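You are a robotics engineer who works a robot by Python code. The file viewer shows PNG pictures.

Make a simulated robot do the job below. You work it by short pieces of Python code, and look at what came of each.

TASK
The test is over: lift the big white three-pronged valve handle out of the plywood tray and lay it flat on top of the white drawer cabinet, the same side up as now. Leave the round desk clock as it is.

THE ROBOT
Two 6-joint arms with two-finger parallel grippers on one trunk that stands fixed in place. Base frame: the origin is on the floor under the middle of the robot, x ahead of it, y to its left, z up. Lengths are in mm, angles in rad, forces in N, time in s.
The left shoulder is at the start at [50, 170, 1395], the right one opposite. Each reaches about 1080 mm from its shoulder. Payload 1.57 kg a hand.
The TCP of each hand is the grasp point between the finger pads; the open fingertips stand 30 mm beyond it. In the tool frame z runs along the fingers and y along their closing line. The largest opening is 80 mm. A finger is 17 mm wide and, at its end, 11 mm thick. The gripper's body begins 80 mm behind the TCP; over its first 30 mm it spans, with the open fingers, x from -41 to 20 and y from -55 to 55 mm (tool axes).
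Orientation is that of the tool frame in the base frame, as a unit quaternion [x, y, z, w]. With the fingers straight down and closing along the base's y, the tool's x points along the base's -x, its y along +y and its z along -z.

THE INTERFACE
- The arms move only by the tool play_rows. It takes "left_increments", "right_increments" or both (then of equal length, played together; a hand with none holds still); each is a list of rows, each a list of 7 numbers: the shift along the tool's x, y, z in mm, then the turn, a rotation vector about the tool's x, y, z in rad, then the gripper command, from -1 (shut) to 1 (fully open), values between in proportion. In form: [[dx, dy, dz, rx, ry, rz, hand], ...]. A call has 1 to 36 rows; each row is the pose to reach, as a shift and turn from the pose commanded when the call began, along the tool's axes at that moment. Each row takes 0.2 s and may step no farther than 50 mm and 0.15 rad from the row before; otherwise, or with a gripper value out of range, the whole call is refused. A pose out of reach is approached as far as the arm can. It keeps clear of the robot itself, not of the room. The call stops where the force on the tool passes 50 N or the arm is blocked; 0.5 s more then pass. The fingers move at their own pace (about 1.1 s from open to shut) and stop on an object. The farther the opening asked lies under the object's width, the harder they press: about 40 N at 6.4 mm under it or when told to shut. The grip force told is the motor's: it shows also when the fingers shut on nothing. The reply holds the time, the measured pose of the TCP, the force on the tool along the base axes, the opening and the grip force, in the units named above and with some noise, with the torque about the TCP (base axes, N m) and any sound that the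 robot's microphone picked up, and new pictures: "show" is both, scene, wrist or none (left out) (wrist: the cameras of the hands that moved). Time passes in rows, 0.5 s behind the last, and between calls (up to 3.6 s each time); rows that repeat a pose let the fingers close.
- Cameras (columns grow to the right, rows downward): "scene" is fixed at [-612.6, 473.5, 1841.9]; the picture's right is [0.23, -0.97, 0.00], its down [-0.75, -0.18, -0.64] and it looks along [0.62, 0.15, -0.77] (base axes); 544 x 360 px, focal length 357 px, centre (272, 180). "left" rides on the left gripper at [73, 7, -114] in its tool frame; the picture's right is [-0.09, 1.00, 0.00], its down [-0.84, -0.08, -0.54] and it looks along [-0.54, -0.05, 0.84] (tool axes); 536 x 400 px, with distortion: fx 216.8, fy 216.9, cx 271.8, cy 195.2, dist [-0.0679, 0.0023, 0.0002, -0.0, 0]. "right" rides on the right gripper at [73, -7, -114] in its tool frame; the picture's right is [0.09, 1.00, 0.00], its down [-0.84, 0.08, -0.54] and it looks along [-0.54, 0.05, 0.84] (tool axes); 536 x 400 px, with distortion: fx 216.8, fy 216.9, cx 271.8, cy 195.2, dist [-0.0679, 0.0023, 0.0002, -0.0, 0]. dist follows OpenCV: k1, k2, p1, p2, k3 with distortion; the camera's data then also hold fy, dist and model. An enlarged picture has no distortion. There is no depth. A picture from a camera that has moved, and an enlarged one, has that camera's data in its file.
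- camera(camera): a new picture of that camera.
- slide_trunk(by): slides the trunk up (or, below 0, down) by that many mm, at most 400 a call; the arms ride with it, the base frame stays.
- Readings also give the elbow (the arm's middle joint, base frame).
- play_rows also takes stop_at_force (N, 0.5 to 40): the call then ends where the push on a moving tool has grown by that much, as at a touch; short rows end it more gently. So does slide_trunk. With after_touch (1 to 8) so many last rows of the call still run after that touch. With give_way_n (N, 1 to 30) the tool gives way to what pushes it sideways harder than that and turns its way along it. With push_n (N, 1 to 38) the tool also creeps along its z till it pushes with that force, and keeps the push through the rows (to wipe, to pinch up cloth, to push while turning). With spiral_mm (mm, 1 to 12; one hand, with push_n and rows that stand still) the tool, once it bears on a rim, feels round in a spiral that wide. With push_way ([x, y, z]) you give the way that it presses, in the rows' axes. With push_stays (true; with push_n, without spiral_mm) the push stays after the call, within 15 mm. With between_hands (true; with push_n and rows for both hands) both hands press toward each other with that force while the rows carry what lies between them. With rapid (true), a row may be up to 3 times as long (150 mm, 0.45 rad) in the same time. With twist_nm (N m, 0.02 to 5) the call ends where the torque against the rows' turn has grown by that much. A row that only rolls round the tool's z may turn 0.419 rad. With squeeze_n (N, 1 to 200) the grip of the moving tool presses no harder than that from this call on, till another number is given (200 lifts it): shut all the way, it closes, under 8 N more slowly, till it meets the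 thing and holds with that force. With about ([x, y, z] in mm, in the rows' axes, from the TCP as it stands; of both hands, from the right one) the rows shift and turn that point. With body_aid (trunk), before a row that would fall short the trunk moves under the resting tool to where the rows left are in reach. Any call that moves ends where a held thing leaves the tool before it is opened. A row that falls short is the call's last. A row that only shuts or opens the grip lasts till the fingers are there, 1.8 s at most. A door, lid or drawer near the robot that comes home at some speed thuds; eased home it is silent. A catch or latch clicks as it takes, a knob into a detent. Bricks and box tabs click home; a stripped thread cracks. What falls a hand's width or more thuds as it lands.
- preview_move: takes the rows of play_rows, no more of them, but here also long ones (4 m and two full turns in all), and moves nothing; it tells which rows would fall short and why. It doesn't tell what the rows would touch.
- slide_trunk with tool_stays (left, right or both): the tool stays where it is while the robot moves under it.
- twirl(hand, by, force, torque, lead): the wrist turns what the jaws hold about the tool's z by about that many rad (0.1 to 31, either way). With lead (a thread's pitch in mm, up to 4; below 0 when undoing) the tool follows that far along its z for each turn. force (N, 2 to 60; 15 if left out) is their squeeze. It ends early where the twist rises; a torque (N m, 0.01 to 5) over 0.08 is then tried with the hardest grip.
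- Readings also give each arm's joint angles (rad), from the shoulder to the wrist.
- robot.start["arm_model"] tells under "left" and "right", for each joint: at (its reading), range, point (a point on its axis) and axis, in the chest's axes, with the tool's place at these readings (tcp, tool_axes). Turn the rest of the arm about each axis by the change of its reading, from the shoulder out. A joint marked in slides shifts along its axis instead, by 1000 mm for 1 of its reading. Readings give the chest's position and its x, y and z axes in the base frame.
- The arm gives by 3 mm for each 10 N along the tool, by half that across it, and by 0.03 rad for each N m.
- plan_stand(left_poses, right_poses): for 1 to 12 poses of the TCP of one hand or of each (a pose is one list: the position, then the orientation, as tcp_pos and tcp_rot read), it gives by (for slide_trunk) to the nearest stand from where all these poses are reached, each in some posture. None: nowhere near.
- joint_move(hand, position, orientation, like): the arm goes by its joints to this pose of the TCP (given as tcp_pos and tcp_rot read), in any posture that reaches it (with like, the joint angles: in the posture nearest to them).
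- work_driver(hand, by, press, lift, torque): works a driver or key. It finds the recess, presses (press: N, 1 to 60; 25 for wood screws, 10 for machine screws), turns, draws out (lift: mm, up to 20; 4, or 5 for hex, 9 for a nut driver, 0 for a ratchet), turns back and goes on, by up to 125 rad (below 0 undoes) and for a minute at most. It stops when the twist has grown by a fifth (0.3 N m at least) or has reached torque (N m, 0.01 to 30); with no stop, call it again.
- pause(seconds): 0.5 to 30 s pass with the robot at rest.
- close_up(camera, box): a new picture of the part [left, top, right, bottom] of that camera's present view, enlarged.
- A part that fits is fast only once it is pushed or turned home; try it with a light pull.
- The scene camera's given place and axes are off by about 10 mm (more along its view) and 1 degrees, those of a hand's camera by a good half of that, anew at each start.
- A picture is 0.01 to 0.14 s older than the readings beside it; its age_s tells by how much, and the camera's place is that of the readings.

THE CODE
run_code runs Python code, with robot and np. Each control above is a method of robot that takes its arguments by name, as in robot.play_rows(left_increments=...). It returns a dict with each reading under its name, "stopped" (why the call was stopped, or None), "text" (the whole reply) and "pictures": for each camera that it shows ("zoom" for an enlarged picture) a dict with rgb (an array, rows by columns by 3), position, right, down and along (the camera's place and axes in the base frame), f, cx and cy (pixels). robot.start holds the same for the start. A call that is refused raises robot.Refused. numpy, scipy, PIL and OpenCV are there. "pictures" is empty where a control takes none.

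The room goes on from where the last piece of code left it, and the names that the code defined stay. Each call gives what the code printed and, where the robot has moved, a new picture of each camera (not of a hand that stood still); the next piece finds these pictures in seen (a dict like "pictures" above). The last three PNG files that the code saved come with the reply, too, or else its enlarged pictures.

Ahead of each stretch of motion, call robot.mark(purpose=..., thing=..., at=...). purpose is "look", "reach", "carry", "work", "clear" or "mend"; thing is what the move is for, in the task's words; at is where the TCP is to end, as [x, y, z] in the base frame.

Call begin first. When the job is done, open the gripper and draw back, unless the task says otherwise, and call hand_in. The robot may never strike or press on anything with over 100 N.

Request:
begin()

```text
The code runs in /workdir/runs/start0.
t: 0.0
left_tcp_pos: [494.2, 644.9, 1174.1]
left_tcp_rot: [0.0, 1.0, 0.0, 0.0]
left_contact_force: [-0.1, -0.8, 0.4]
left_wrist_torque: [0.0, -0.04, -0.01]
left_opening: 79.8
left_finger_force: 0.0
left_joint angles: [0.817, 0.0, 0.124, 0.124, 0.0, -1.571, -0.817]
left_elbow: [423.2, 570.6, 1394.6]
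right_tcp_pos: [785.1, 59.4, 1173.5]
right_tcp_rot: [-0.001, 1.0, -0.001, 0.0]
right_contact_force: [0.5, -0.4, 0.7]
right_wrist_torque: [-0.02, 0.03, -0.02]
right_opening: 80.3
right_finger_force: 0.0
right_joint angles: [-0.302, 0.0, 0.162, 0.206, 0.0, -1.571, 0.302]
right_elbow: [687.2, 29.4, 1395.9]
trunk travel left (down, up): [-900.0, 70.0]
chest position: [1.0, 1.6, 1394.0]
chest axes: [[1.0, 0.0, -0.0005], [0.0, 1.0, -0.001], [0.0005, 0.001, 1.0]]
at 0 s; pictures: scene, right, left
```

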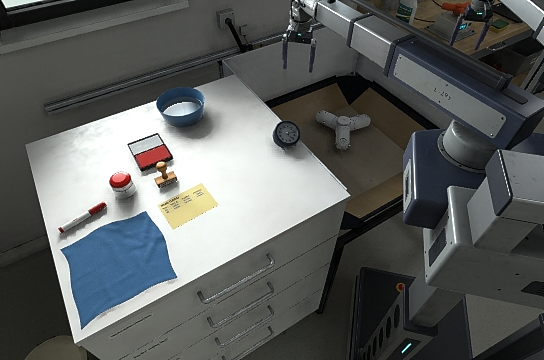

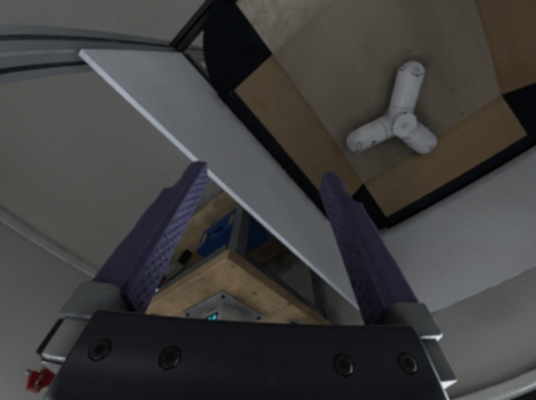

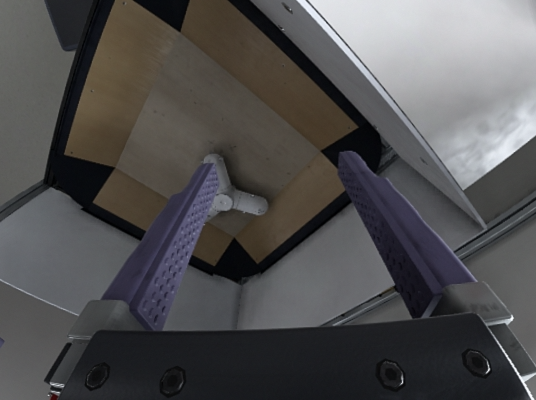

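```python
from PIL import Image
import json
S=robot.start
print(S.keys())
for k,p in S['pictures'].items():
    print(k,{a:b for a,b in p.items() if a!='rgb'})
print(S['arm_model'])
def save(p,name,sc=1):
    im=Image.fromarray(np.asarray(p['rgb']).astype(np.uint8))
    if sc!=1: im=im.resize((int(im.width*sc),int(im.height*sc)),Image.LANCZOS)
    im.save(name)
z1=robot.close_up(camera='scene',box=[290,85,410,175])['pictures']['zoom']
z2=robot.close_up(camera='right',box=[320,40,470,180])['pictures']['zoom']
print({a:b for a,b in z1.items() if a!='rgb'},z1['rgb'].shape)
print({a:b for a,b in z2.items() if a!='rgb'},z2['rgb'].shape)
save(S['pictures']['scene'],'scene.png',2.5)
save(z1,'z1.png');save(z2,'z2.png')
```

```text
dict_keys(['stopped', 'text', 't', 'left_tcp_pos', 'left_tcp_rot', 'left_contact_force', 'left_wrist_torque', 'left_opening', 'left_finger_force', 'left_joint angles', 'left_elbow', 'right_tcp_pos', 'right_tcp_rot', 'right_contact_force', 'right_wrist_torque', 'right_opening', 'right_finger_force', 'right_joint angles', 'right_elbow', 'trunk travel left (down, up)', 'chest position', 'chest axes', 'pictures', 'arm_model'])
scene {'position': array([-612.6,  473.5, 1841.9]), 'right': array([ 0.2344, -0.9721,  0.    ]), 'down': array([-0.7456, -0.1798, -0.6417]), 'along': array([ 0.6238,  0.1504, -0.767 ]), 'f': 357.3, 'cx': 272.0, 'cy': 180.0, 'age_s': 0.084}
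right {'position': array([ 713.6,   53.3, 1287.2]), 'right': array([-0.093 ,  0.9956, -0.0017]), 'down': array([0.838 , 0.0792, 0.5399]), 'along': array([ 0.5377,  0.0487, -0.8417]), 'f': 216.8, 'cx': 271.8, 'cy': 195.2, 'fy': 216.9, 'dist': array([-0.0679,  0.0023,  0.0002, -0.    ,  0.    ]), 'model': 'radial', 'age_s': 0.081}
left {'position': array([ 421. ,  652.1, 1288.3]), 'right': array([ 0.0928,  0.9957, -0.0014]), 'down': array([ 0.8369, -0.0772,  0.542 ]), 'along': array([ 0.5396, -0.0515, -0.8404]), 'f': 216.8, 'cx': 271.8, 'cy': 195.2, 'fy': 216.9, 'dist': array([-0.0679,  0.0023,  0.0002, -0.    ,  0.    ]), 'model': 'radial', 'age_s': 0.06}
{'left': {'at': [0.81734, 0.0, 0.12462, 0.12462, -0.00035, -1.57062, -0.81716], 'range': [[-1.8675, 1.8675], [0.0, 0.0], [0.0, 0.24435], [0.0, 0.24435], [-2.86234, 2.86234], [-2.00713, 2.00713], [-3.00197, 3.00197]], 'point': [[49.3, 168.7, -109.1], [49.2, 168.6, 0.9], [326.1, 463.7, 1.3], [425.0, 569.2, 1.5], [425.0, 569.2, 1.5], [493.4, 642.1, 1.6], [493.4, 642.2, -63.4]], 'axis': [[-0.0005, -0.001, 1.0], [0.0, 0.0, 0.0], [0.6842, 0.7293, 0.0011], [0.6842, 0.7293, 0.0011], [-0.6842, -0.7293, -0.0011], [0.7293, -0.6842, -0.0006], [-0.0004, -0.0013, 1.0]], 'slides': [False, False, True, True, False, False, False], 'tcp': [493.5, 642.4, -218.4], 'tool_axes': [[-1.0, -0.0002, -0.0004], [-0.0002, 1.0, 0.0013], [0.0004, 0.0013, -1.0]]}, 'right': {'at': [-0.30229, 0.0, 0.16249, 0.20647, 0.0, -1.5708, 0.30229], 'range': [[-1.8675, 1.8675], [0.0, 0.0], [0.0, 0.24435], [0.0, 0.24435], [-2.86234, 2.86234], [-2.00713, 2.00713], [-3.00197, 3.00197]], 'point': [[49.3, -171.3, -109.5], [49.2, -171.4, 0.5], [471.6, -39.6, 0.9], [687.8, 27.8, 1.1], [687.8, 27.8, 1.1], [783.3, 57.6, 1.2], [783.3, 57.6, -63.8]], 'axis': [[0.0005, 0.001,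 -1.0], [0.0, 0.0, 0.0], [0.9546, 0.2978, 0.0008], [0.9546, 0.2978, 0.0008], [0.9546, 0.2978, 0.0008], [0.2978, -0.9546, -0.0007], [0.0006, 0.0009, -1.0]], 'slides': [False, False, True, True, False, False, False], 'tcp': [783.4, 57.8, -218.8], 'tool_axes': [[-1.0, 0.0, -0.0006], [0.0, 1.0, 0.0009], [0.0006, 0.0009, -1.0]]}}
{'position': array([-612.6,  473.5, 1841.9]), 'right': array([ 0.2344, -0.9721,  0.    ]), 'down': array([-0.7456, -0.1798, -0.6417]), 'along': array([ 0.6238,  0.1504, -0.767 ]), 'f': 1429.3, 'cx': -40.0, 'cy': 380.0, 'age_s': 0.084} (360, 544, 3)
{'position': array([ 713.6,   53.3, 1287.2]), 'right': array([-0.093 ,  0.9956, -0.0017]), 'down': array([0.838 , 0.0792, 0.5399]), 'along': array([ 0.5377,  0.0487, -0.8417]), 'f': 539.6, 'cx': -69.0, 'cy': 433.4, 'age_s': 0.081} (396, 536, 3)
at 0 s; pictures: scene.png, z1.png, z2.png
```

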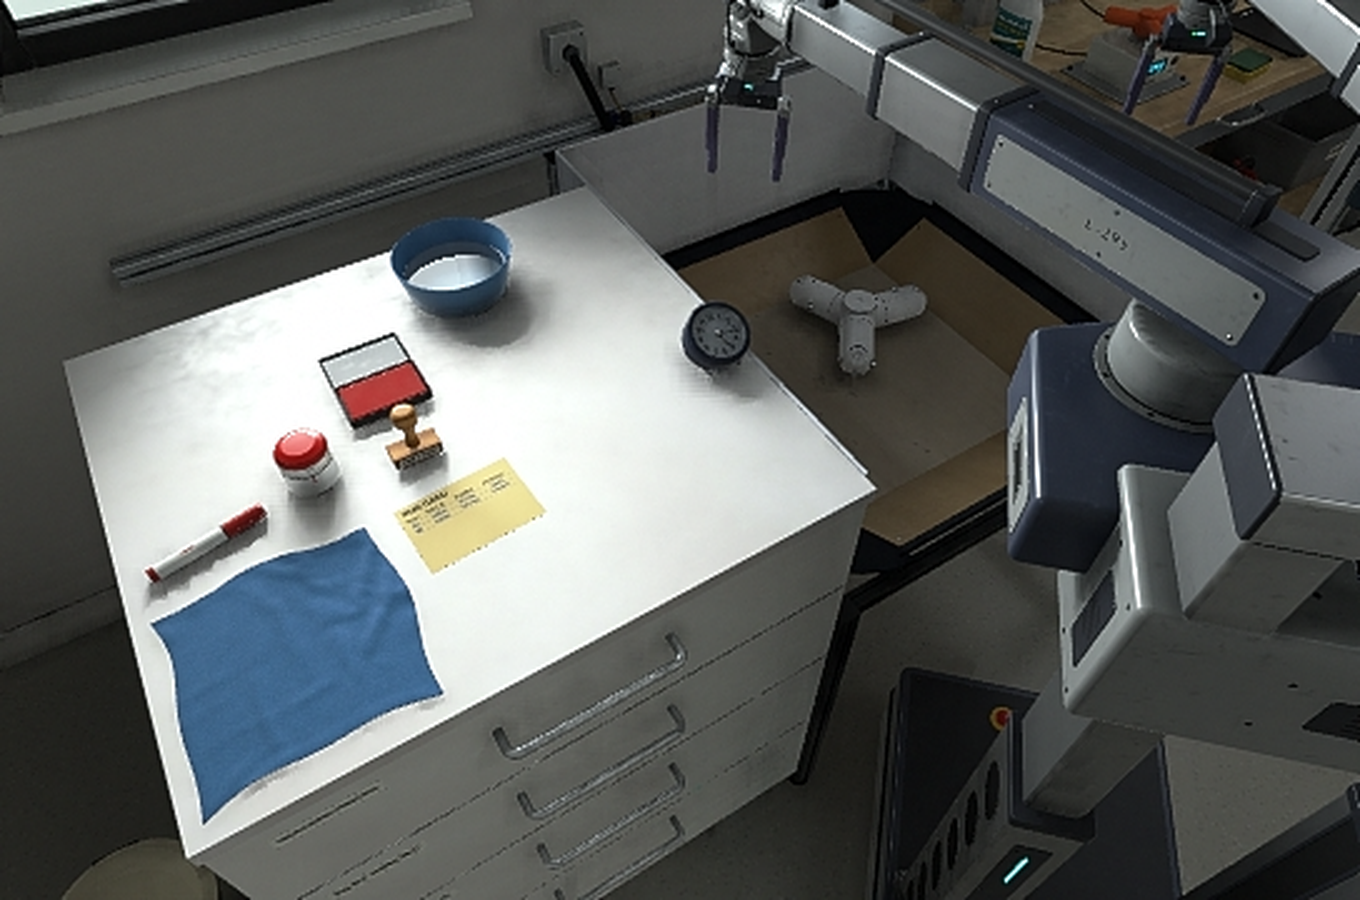

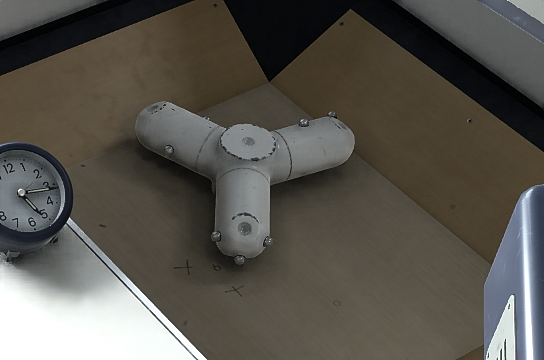

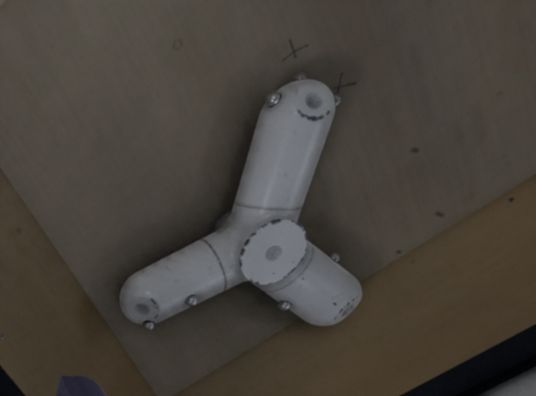

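```python
import cv2
z3=robot.close_up(camera='left',box=[180,130,300,240])['pictures']['zoom']
print({a:b for a,b in z3.items() if a!='rgb'},z3['rgb'].shape)
save(z3,'z3.png',1)
def gam(p,name,sc=2.5,g=0.6):
    a=(np.asarray(p['rgb'])/255.)**g*255
    Image.fromarray(a.astype(np.uint8)).resize((int(a.shape[1]*sc),int(a.shape[0]*sc)),Image.LANCZOS).save(name)
gam(S['pictures']['left'],'L.png');gam(S['pictures']['right'],'R.png')
```

```text
{'position': array([ 421. ,  652.1, 1288.3]), 'right': array([ 0.0928,  0.9957, -0.0014]), 'down': array([ 0.8369, -0.0772,  0.542 ]), 'along': array([ 0.5396, -0.0515, -0.8404]), 'f': 766.4, 'cx': 382.9, 'cy': 234.7, 'age_s': 0.06} (396, 536, 3)
at 0 s; pictures: z3.png, L.png, R.png
```

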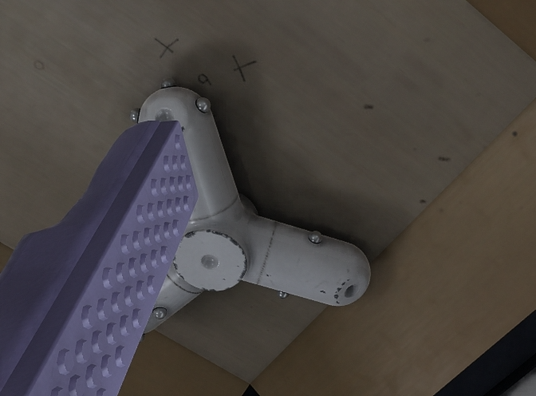

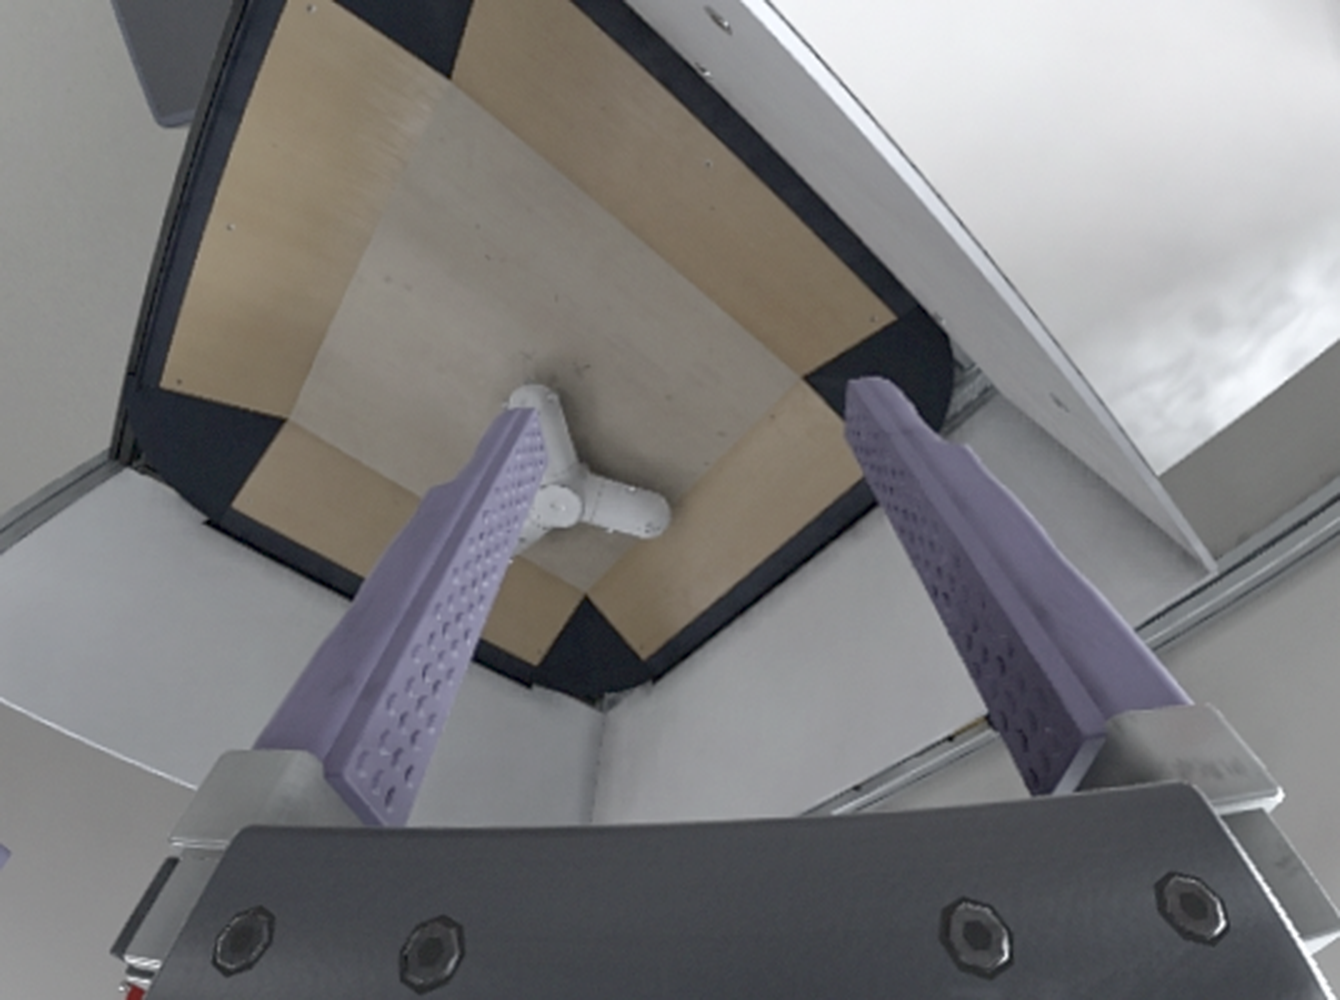

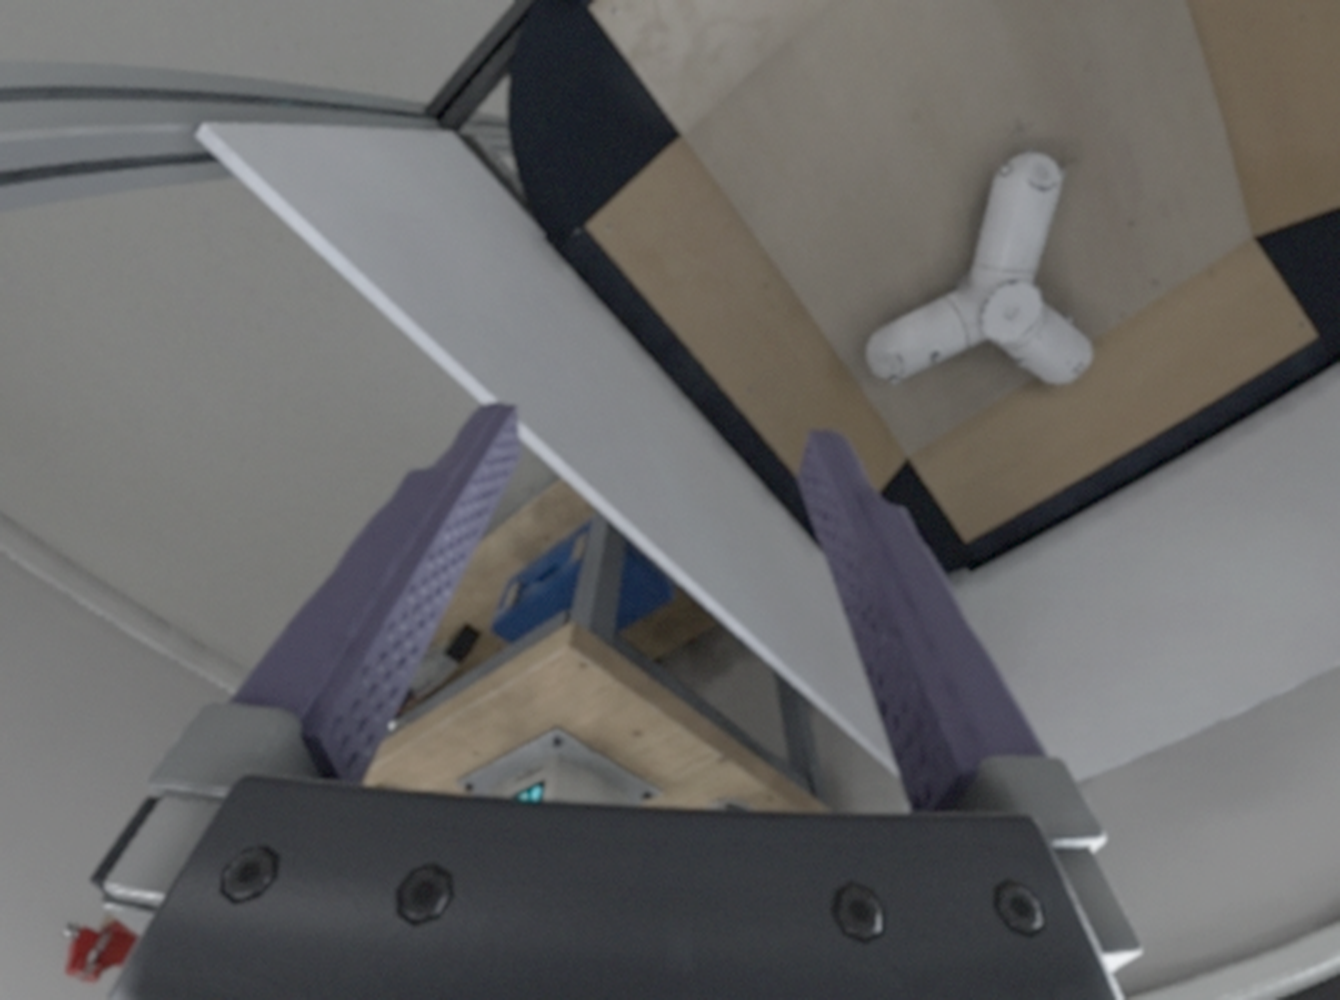

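```python
def ray(p,uv):
    u,v=uv
    if 'dist' in p and p['dist'] is not None:
        K=np.array([[p['f'],0,p['cx']],[0,p.get('fy',p['f']),p['cy']],[0,0,1]])
        xy=cv2.undistortPointsIter(np.array([[[u,v]]],float),K,np.array(p['dist'],float),None,None,(3,100,1e-9))[0,0]
    else:
        xy=[(u-p['cx'])/p['f'],(v-p['cy'])/p['f']]
    d=np.array(p['right'])*xy[0]+np.array(p['down'])*xy[1]+np.array(p['along'])
    return np.array(p['position'],float),d/np.linalg.norm(d)
def tri(*obs):
    A=np.zeros((3,3));b=np.zeros(3);R=[]
    for p,uv in obs:
        o,d=ray(p,uv);M=np.eye(3)-np.outer(d,d);A+=M;b+=M@o;R.append((o,M))
    x=np.linalg.solve(A,b)
    return x.round(1),[round(float(np.linalg.norm(M@(x-o))),1) for o,M in R]
def onz(p,uv,z):
    o,d=ray(p,uv);return (o+d*(z-o[2])/d[2]).round(1)
def proj(p,X):
    X=np.atleast_2d(X)-p['position']
    c=np.stack([X@p['right'],X@p['down'],X@p['along']],1)
    x=c[:,0]/c[:,2];y=c[:,1]/c[:,2]
    if 'dist' in p:
        k1,k2,p1,p2,k3=p['dist'];r2=x*x+y*y;f=1+k1*r2+k2*r2*r2
        x,y=x*f+2*p1*x*y+p2*(r2+2*x*x),y*f+p1*(r2+2*y*y)+2*p2*x*y
    return np.stack([x*p['f']+p['cx'],y*p.get('fy',p['f'])+p['cy']],1)
Ps,Pl,Pr=S['pictures']['scene'],S['pictures']['left'],S['pictures']['right']
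s=lambda u,v:(Ps,(u/2.5,v/2.5));l=lambda u,v:(Pl,(u/2.5,v/2.5));r=lambda u,v:(Pr,(u/2.5,v/2.5))
print('cap',tri((z1,(248,142)),(z2,(273,253)),(z3,(209,262))), tri((z2,(273,253)),(z3,(209,262))))
print('tipA dimple',tri((z1,(245,229)),(z2,(313,101)),(z3,(164,117))))
print('tipB dimple',tri((z1,(157,108)),(z3,(349,291))))
print('tipC dimple',tri((z1,(340,125)),(z2,(143,308))))
print('X1',tri((z1,(235,290)),(z2,(294,50)),(z3,(167,47))),tri((z2,(294,50)),(z3,(167,47))))
print('X2',tri((z1,(188,267)),(z2,(340,86)),(z3,(241,68))))
print('tray far corner',tri((z1,(270,81)),r(908,460),l(586,594)))
print('tray corner left',tri(r(1255,238),l(803,377)))
print('tray corner right',tri(r(680,135),l(288,418)))
print('wall top left far corner',tri(s(556,151),l(1215,572)))
print('cab far corner',tri(s(587,186),l(1158,475)))
print('wall right near top',tri(r(203,130),l(-10,695)))
print('wall right bottom',tri(r(450,130),l(130,467)))
print('flap',tri(r(1318,340),l(850,425)), tri(r(965,542),l(643,660),s(840,208)))
```

```text
cap (array([831.8, 445.4, 659.6]), [12.9, 7.8, 9.9]) (array([831.5, 443.2, 675.5]), [1.0, 1.0])
tipA dimple (array([686.1, 431.9, 642.3]), [8.9, 7.7, 6.8])
tipB dimple (array([937.3, 568. , 592.3]), [4.3, 4.3])
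tipC dimple (array([919.6, 335.9, 626. ]), [5.6, 5.6])
X1 (array([642.2, 429.4, 578.6]), [7.3, 6.1, 6.3]) (array([643.8, 428.3, 591. ]), [1.7, 1.7])
X2 (array([668.9, 493.2, 578.3]), [8.3, 7.1, 5.1])
tray far corner (array([1077.8,  427.8,  574.7]), [16.3, 9.8, 10.9])
tray corner left (array([708.2, 794.6, 588.1]), [1.6, 1.6])
tray corner right (array([696.6,  50.1, 591.2]), [2.8, 2.8])
wall top left far corner (array([ 700.1, 1014.9,  998.4]), [16.4, 16.4])
cab far corner (array([615.1, 935.8, 993.5]), [15.7, 15.7])
wall right near top (array([ 751.1, -113.6, 1027.8]), [45.7, 45.7])
wall right bottom (array([ 712.8, -176.7,  663.8]), [0.6, 0.6])
flap (array([778.9, 853.9, 667.3]), [32.0, 32.0]) (array([1168.5,  522.9,  649.2]), [9.2, 14.0, 20.4])
at 0 s; pictures: none, as the robot has not moved
```

```python
def cu(cam,box,name=None,sc=2,g=0.7):
    z=robot.close_up(camera=cam,box=box)['pictures']['zoom']
    if name: gam(z,name,sc,g)
    return z
a1=cu('scene',[255,20,345,80],'a1.png')
a2=cu('scene',[425,0,515,60],'a2.png')
a3=cu('scene',[298,98,388,158],'a3.png')
for a in (a1,a2,a3): print(a['f'],a['cx'],a['cy'],a['rgb'].shape)
for h,a in (('left',a1),('right',a2)):
    t=np.array(S[h+'_tcp_pos'])
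    print(proj(a,[t+[0,45,-30],t+[0,-45,-30]])*2)
```

```text
2144.0 104.0 960.0 (360, 544, 3)
2144.0 -916.0 1080.0 (360, 544, 3)
2144.0 -154.0 492.0 (360, 544, 3)
[[375.240251   501.00384959]
 [678.4725751  541.32127673]]
[[344.98439533 486.7287233 ]
 [647.27624829 521.64742862]]
at 0 s; pictures: a1.png, a2.png, a3.png
```

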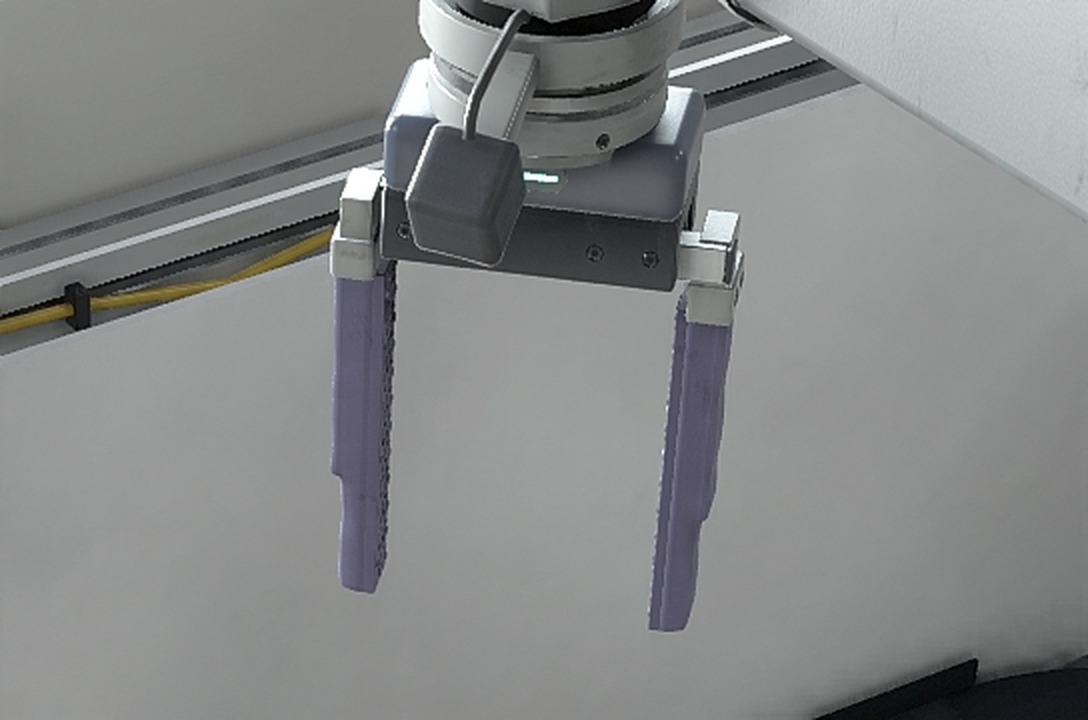

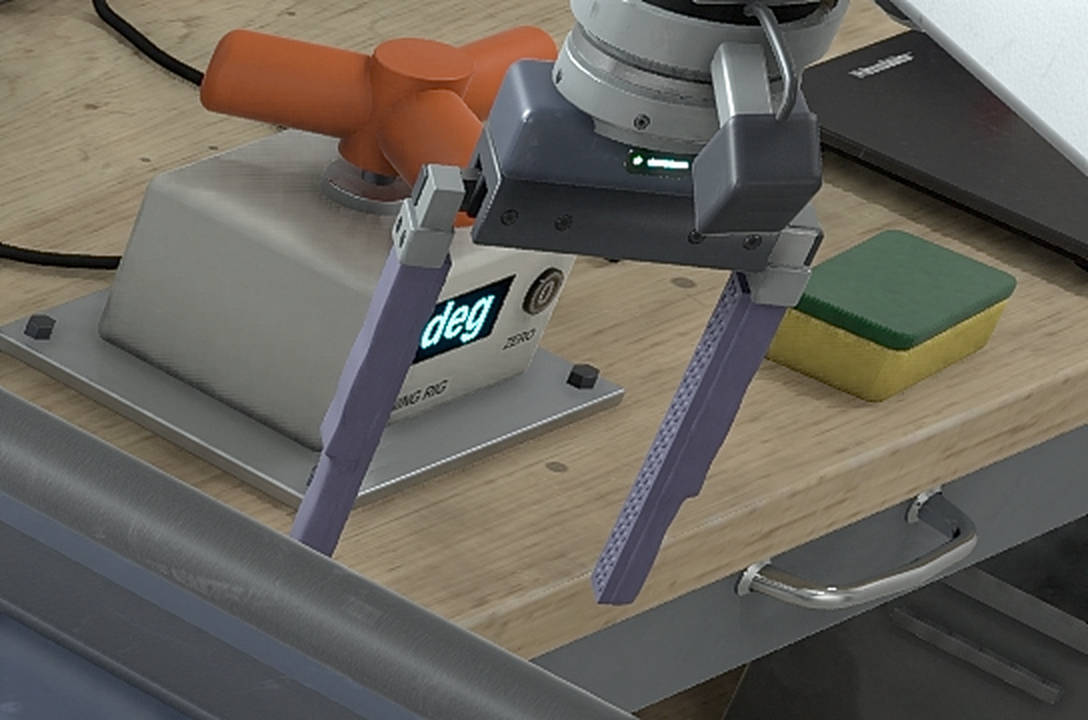

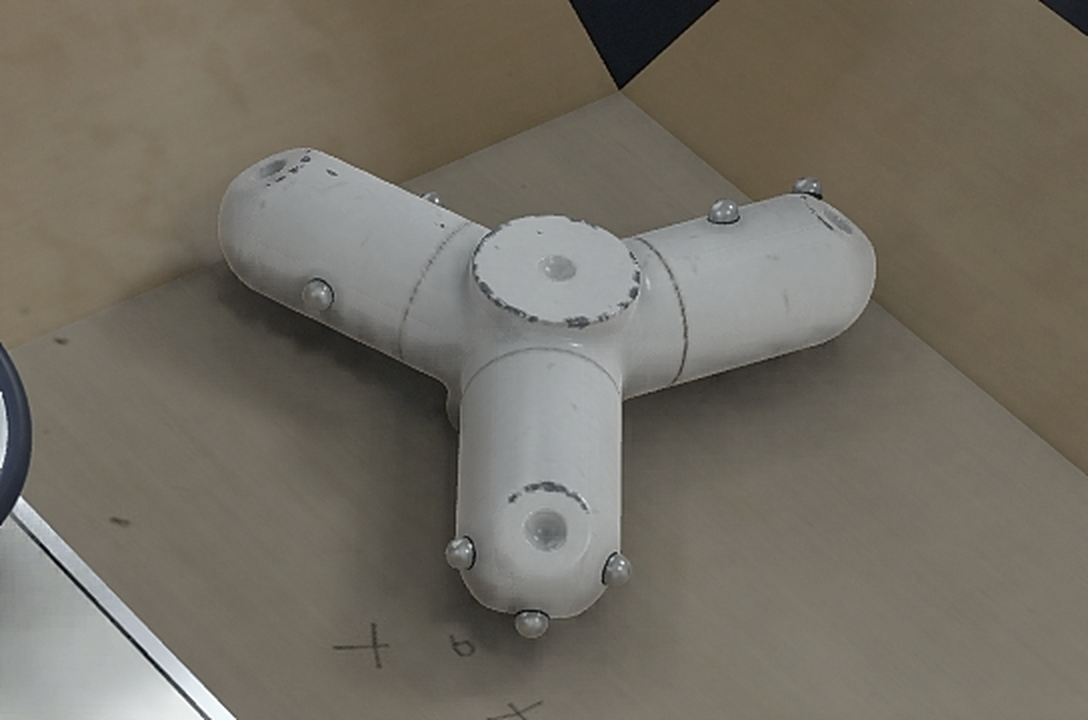

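```python
b1=cu('right',[335,50,455,165],'b1.png',2,0.6)
b2=cu('left',[192,138,282,228],'b2.png',2,0.6)
b3=cu('scene',[200,40,320,120],'b3.png',2,0.8)
for a in (b1,b2,b3): print(a['f'],a['cx'],a['cy'],a['rgb'].shape)
```

```text
662.9 -137.5 488.4 (396, 536, 3)
940.6 421.5 251.6 (396, 536, 3)
1608.0 326.0 630.0 (360, 544, 3)
at 0 s; pictures: b1.png, b2.png, b3.png
```

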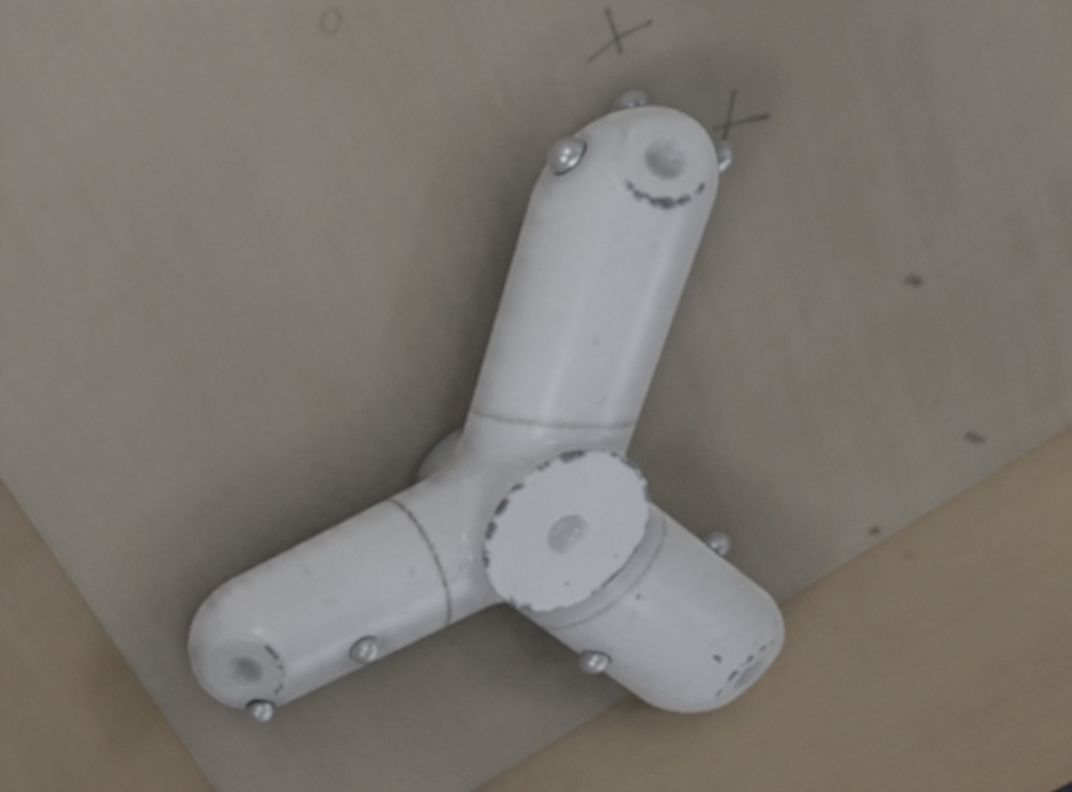

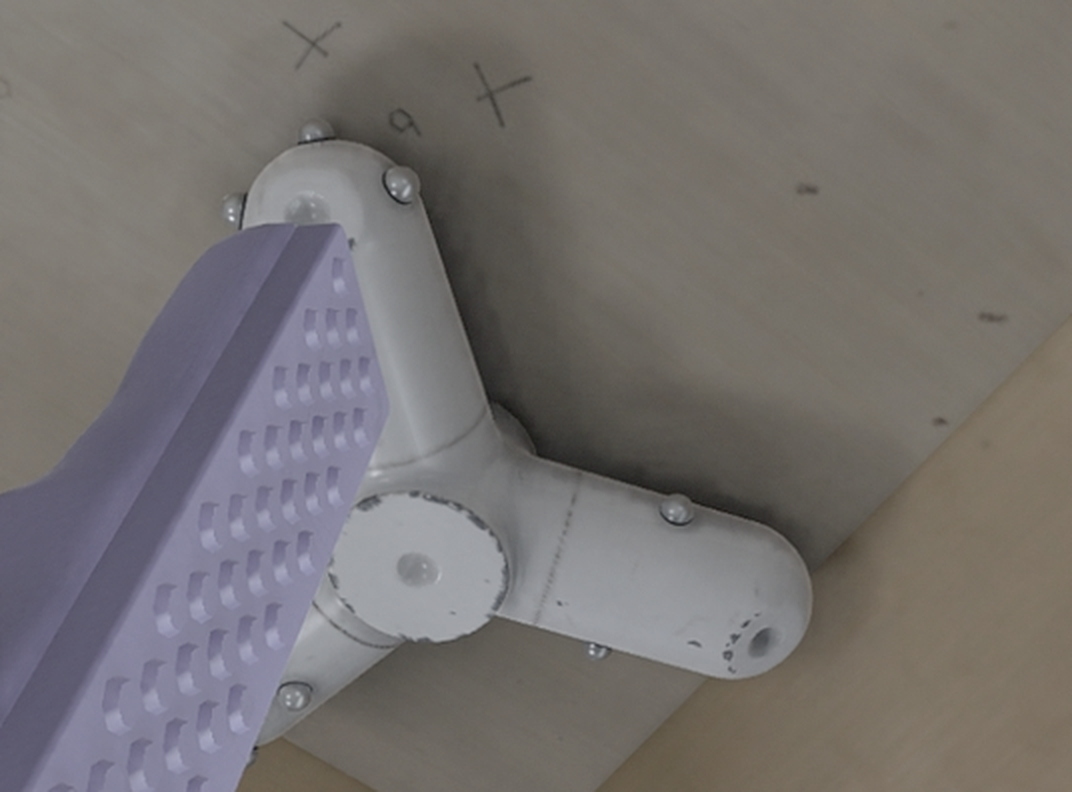

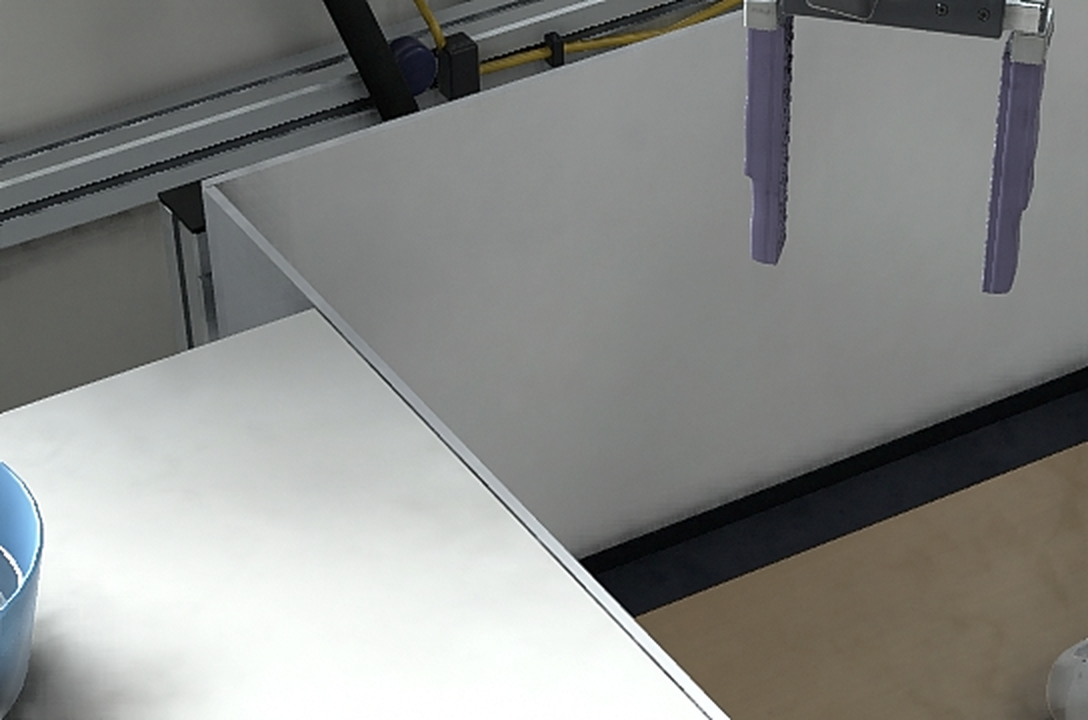

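```python
c1=cu('left',[410,130,536,260],'c1.png',2,0.7)
c2=cu('scene',[255,110,375,210],'c2.png',2,0.8)
c3=cu('left',[0,150,140,330],'c3.png',2,0.7)
for a in (c1,c2,c3): print(a['f'],a['cx'],a['cy'],a['rgb'].shape)
```

```text
573.1 -322.4 198.6 (396, 536, 3)
1286.4 117.2 252.0 (360, 544, 3)
397.4 689.7 96.0 (396, 536, 3)
at 0 s; pictures: c1.png, c2.png, c3.png
```

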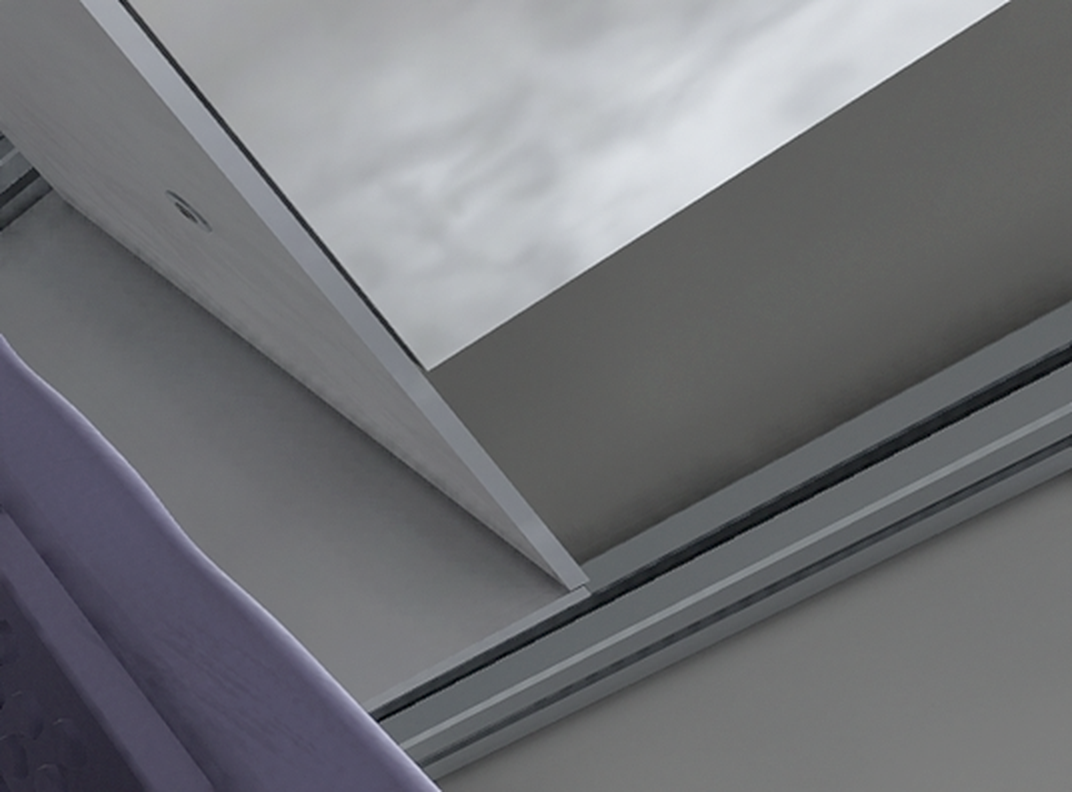

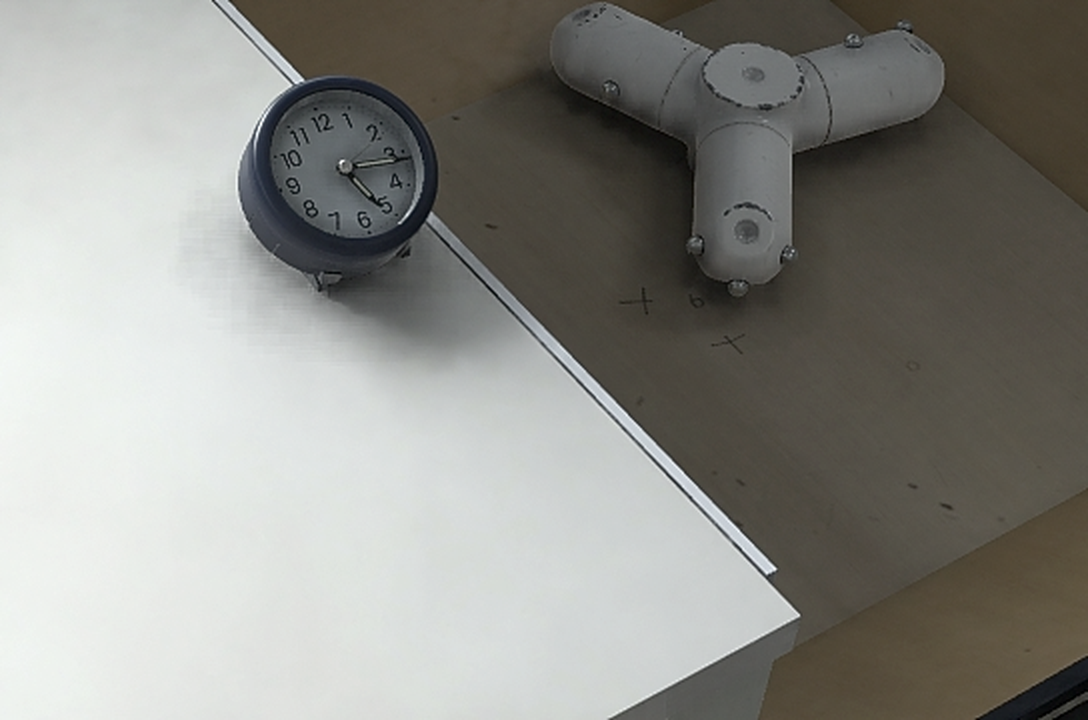

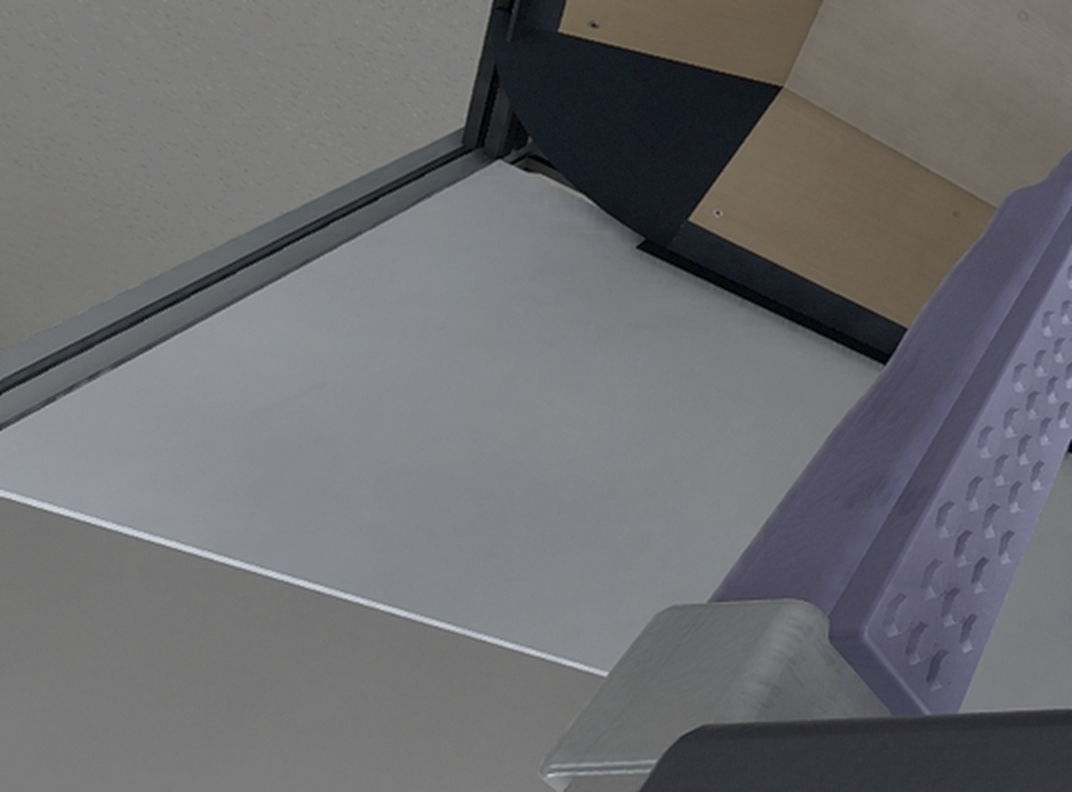

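```python
from scipy.optimize import least_squares
from scipy.spatial.transform import Rotation as Rot
def H(p,u,v,sc=2): return (p,(u/sc,v/sc))
camof={}
for p in (Ps,z1,a1,a2,a3,b3,c2): camof[id(p)]=0
for p in (Pl,z3,b2,c1,c3): camof[id(p)]=1
for p in (Pr,z2,b1): camof[id(p)]=2
pts={
'cap':[H(a3,558,268),H(b1,567,532),H(b2,418,569)],
'dA':[H(a3,545,530),H(b1,665,158),H(b2,307,211)],
'dB':[H(a3,272,168),H(b1,748,673),H(b2,763,641)],
'dC':[H(a3,836,220),H(b1,246,668)],
'bA1':[H(a3,460,553),H(b2,402,184)],
'bA2':[H(a3,532,624),H(b2,316,133),H(b1,631,105)],
'bA3':[H(a3,618,569),H(b1,567,155),H(b2,238,209)],
'bB1':[H(a3,317,294),H(b1,717,545),H(b2,677,509)],
'bB2':[H(b1,594,662),H(b2,598,648)],
'bC1':[H(a3,724,212),H(b1,365,650),H(b2,294,697)],
'bC2':[H(a3,808,189),H(b1,260,710)],
'X1':[H(c2,729,343),H(b1,617,37),H(b2,313,43)],
'X2':[H(a3,376,646),H(b1,729,122),H(b2,492,93)],
'm1':[H(a3,120,521),H(b1,913,280),H(b2,807,189)],
'm2':[H(a3,61,341),H(b1,874,530),H(b2,940,422)],
'far':[H(a3,620,90),r(908,460),l(586,594)],
'tl':[r(1255,238),l(803,377)],
'tr':[r(680,135),H(c3,782,87)],
'fr':[r(583,226),H(c3,688,221)],
'cabfar':[H(b3,314,308),H(c1,427,370)],
'wallfar':[H(b3,216,187),H(c1,570,590)],
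'wrb':[r(455,130),H(c3,498,161)],
}
known=[(np.array(S['left_tcp_pos'])+[-4,45.5,-30],H(a1,358,590)),(np.array(S['left_tcp_pos'])+[-4,-45.5,-30],H(a1,668,630)),(np.array(S['right_tcp_pos'])+[-4,-45.5,-30],H(a2,616,603))]
def corr(p,c):
    q=dict(p);M=np.stack([p['right'],p['down'],p['along']],1)
    M2=M@Rot.from_rotvec(c[3:]).as_matrix()
    q['position']=p['position']+M@c[:3];q['right'],q['down'],q['along']=M2.T
    return q
names=list(pts)
x0=np.concatenate([np.zeros(18)]+[tri(*pts[n])[0] for n in names])
def res(x):
    C=x[:18].reshape(3,6);X=x[18:].reshape(-1,3);o=[]
    for n,P in zip(names,X):
        for p,uv in pts[n]:
            o+=list((proj(corr(p,C[camof[id(p)]]),P)[0]-uv)/1.0)
    for P,(p,uv) in known: o+=list((proj(corr(p,C[0]),P)[0]-uv)/3)
    o+=list(C[0]/[7,7,12,.012,.012,.012])+list(C[1]/[4,4,6,.007,.007,.007])+list(C[2]/[4,4,6,.007,.007,.007])
    fl=[X[names.index(n)][2] for n in ('X1','X2','m1','m2','far','tl','tr')]
    o+=list((np.array(fl)-np.mean(fl))/1.0)
    return np.array(o)
f=least_squares(res,x0,x_scale='jac')
C=f.x[:18].reshape(3,6);X=dict(zip(names,f.x[18:].reshape(-1,3)))
np.set_printoptions(suppress=True,precision=3,linewidth=160)
print(C,np.sqrt(np.mean(f.fun**2)))
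cov=np.linalg.inv(f.jac.T@f.jac);sd=np.sqrt(np.diag(cov))[18:].reshape(-1,3)
for n,e in zip(names,sd): print(n,X[n].round(1),e.round(1))
cs=lambda p:corr(p,C[camof[id(p)]])
zc=X['cabfar'][2]
for n,uv in dict(c_far=(587,186),c_near=(876,488),c_ln=(189,857),c_lf=(64,361),clockfoot=(712,377),bowl=(455,295),card1=(505,458),card2=(546,512),card3=(434,573),card4=(394,513),pad1=(433,398),pad2=(396,345),stamp=(440,452),cloth=(443,693),cloth2=(364,529)).items():
    print(n,onz(cs(Ps),np.array(uv)/2.5,zc))
for uv in [(203,130),(490,400),(895,770),(1085,778),(1338,665)]:
    print('rwall',onz(cs(Pr),np.array(uv)/2.5,zc))
for uv in [(0,493),(605,674)]: print('rwall L',onz(cs(c3),np.array(uv)/2,zc))
```

```text
[[-1.521 -2.396 -7.394  0.014  0.002  0.004]
 [-1.175  0.934  9.517 -0.    -0.004 -0.005]
 [ 5.375 -1.682 -0.72   0.003  0.007 -0.001]] 0.413444345062592
cap [823.2 445.6 687.5] [4.8 1.9 4.5]
dA [682.5 433.  668.5] [4.3 1.8 4.5]
dB [881.4 572.1 671.4] [5.2 2.3 4.7]
dC [903.3 331.7 669.9] [5.2 2.1 4.9]
bA1 [680.5 464.2 652.3] [4.5 1.9 4.9]
bA2 [665.4 431.4 634. ] [4.4 1.9 4.8]
bA3 [685.1 402.3 652.5] [4.4 1.8 4.6]
bB1 [828.6 542.8 650.2] [5.  2.2 4.8]
bB2 [886.2 502.6 661.7] [5.2 2.2 4.7]
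bC1 [885.9 379.6 680.1] [5.  2.  4.6]
bC2 [923.3 344.9 669.1] [5.3 2.1 4.9]
X1 [640.9 430.  607.1] [4.4 1.9 5. ]
X2 [665.4 491.7 607.6] [4.5 2.  5. ]
m1 [714.7 605.6 607.6] [4.8 2.3 5.1]
m2 [822.2 650.1 607.8] [5.2 2.6 5.1]
far [1057.7  428.1  607.3] [6.5 2.7 5.2]
tl [700.9 784.6 607.6] [5.4 4.  5.2]
tr [694.6  60.2 607.4] [4.7 3.2 5.1]
fr [788.3 -31.5 679.7] [5.1 4.1 6.1]
cabfar [ 618.2  928.3 1008.5] [4.8 3.1 3.9]
wallfar [ 705.2 1004.7 1009.5] [5.4 3.7 4.1]
wrb [ 709.5 -155.   686.3] [4.8 5.  6.5]
c_far [ 617.   926.3 1008.5]
c_near [  83.2  399.8 1008.5]
c_ln [-478.8  958.2 1008.5]
c_lf [  51.5 1494.1 1008.5]
clockfoot [ 222.9  630.  1008.5]
bowl [ 303.3 1030.5 1008.5]
card1 [  25.9  848.9 1008.5]
card2 [ -41.3  772.8 1008.5]
card3 [-150.   866.4 1008.5]
card4 [ -83.5  945.6 1008.5]
pad1 [ 101.2  977.  1008.5]
pad2 [ 184.3 1068.1 1008.5]
stamp [  16.6  930.8 1008.5]
cloth [-280.7  799.9 1008.5]
cloth2 [-112.7  969.4 1008.5]
rwall [ 715.  -159.8 1008.5]
rwall [ 840.   -34.  1008.5]
rwall [1185.7  312.9 1008.5]
rwall [1198.5  525.  1008.5]
rwall [1022.7  704.5 1008.5]
rwall L [ 732.1 -141.  1008.5]
rwall L [ 943.7   73.6 1008.5]
at 0 s; pictures: none, as the robot has not moved
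```

```python
# silhouette points of prongs
sil={'A':[H(a3,461,420),H(a3,457,510),H(a3,622,420),H(a3,621,520),H(b1,473,405),H(b1,520,230),H(b1,640,415),H(b1,700,235),H(b2,485,395),H(b2,432,240)],
'B':[H(a3,340,163),H(a3,460,218),H(a3,270,298),H(a3,390,354),H(b1,670,516),H(b1,750,578),H(b1,560,636),H(b1,640,696),H(b2,590,474),H(b2,740,518),H(b2,540,626),H(b2,700,673)],
'C':[H(a3,650,234),H(a3,770,201),H(a3,690,381),H(a3,820,344),H(b1,385,500),H(b1,260,564),H(b1,440,626),H(b1,300,696)]}
cap=X['cap']
for k,pp in sil.items():
    d0=X['d'+k]-cap;a0=np.arctan2(d0[1],d0[0])
    def rs(x):
        a,z,R,off=x;d=np.array([np.cos(a),np.sin(a),0]);c=np.array([cap[0],cap[1],z])+off*np.array([-d[1],d[0],0]);o_=[]
        for p,uv in pp:
            o,e=ray(cs(p),uv);n=np.cross(d,e);n/=np.linalg.norm(n);o_.append(abs((o-c)@n)-R)
        return o_
    g=least_squares(rs,[a0,648,31,0]);print(k,np.degrees(a0),np.degrees(g.x[0]),g.x[1:],np.round(g.fun,1))
for uv in [(472,265),(641,275),(555,215),(560,326)]:
    print('cap r',np.linalg.norm(onz(cs(a3),np.array(uv)/2,cap[2])-cap))
for z in (1250,1285,1320):
  print(z,[onz(cs(Ps),np.array(uv)/2.5,z) for uv in [(1030,328),(1008,400),(1110,325)]])
d1=cu('scene',[130,70,360,250],'d1.png',2.4,1.3)
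d2=cu('scene',[180,0,420,110],'d2.png',2.4,0.7)
d3=cu('scene',[300,100,544,360],'d3.png',2.4,0.6)
for p in (d1,d2,d3): camof[id(p)]=0
```

```text
A -174.88663041627035 -174.2911922481149 [647.804  32.853  -0.61 ] [-0.1  0.6  0.2 -0.7 -0.2  0.6  0.5 -0.2 -0.3 -0.4]
B 65.2993060825518 65.03583547846686 [647.848  32.61    0.584] [-0.9 -0.8  0.3 -0.3  0.3  0.6 -0.2  0.5 -0.6 -0.2  0.3  0.9]
C -54.89519468061516 -54.433898292587614 [644.661  32.836   0.678] [-0.2 -0.5 -0.5 -0.1  0.1  0.5 -0.   0.7]
cap r 35.26614472125366
cap r 34.69648560292809
cap r 34.25611638800074
cap r 37.35161520499625
1250 [array([ 123. ,  289.6, 1250. ]), array([  15.2,  311.3, 1250. ]), array([ 146. ,  211.3, 1250. ])]
1285 [array([  79.9,  300.4, 1285. ]), array([ -21.7,  320.8, 1285. ]), array([ 101.5,  226.7, 1285. ])]
1320 [array([  36.7,  311.2, 1320. ]), array([ -58.5,  330.4, 1320. ]), array([  57.,  242., 1320.])]
at 0 s; pictures: d1.png, d2.png, d3.png
```

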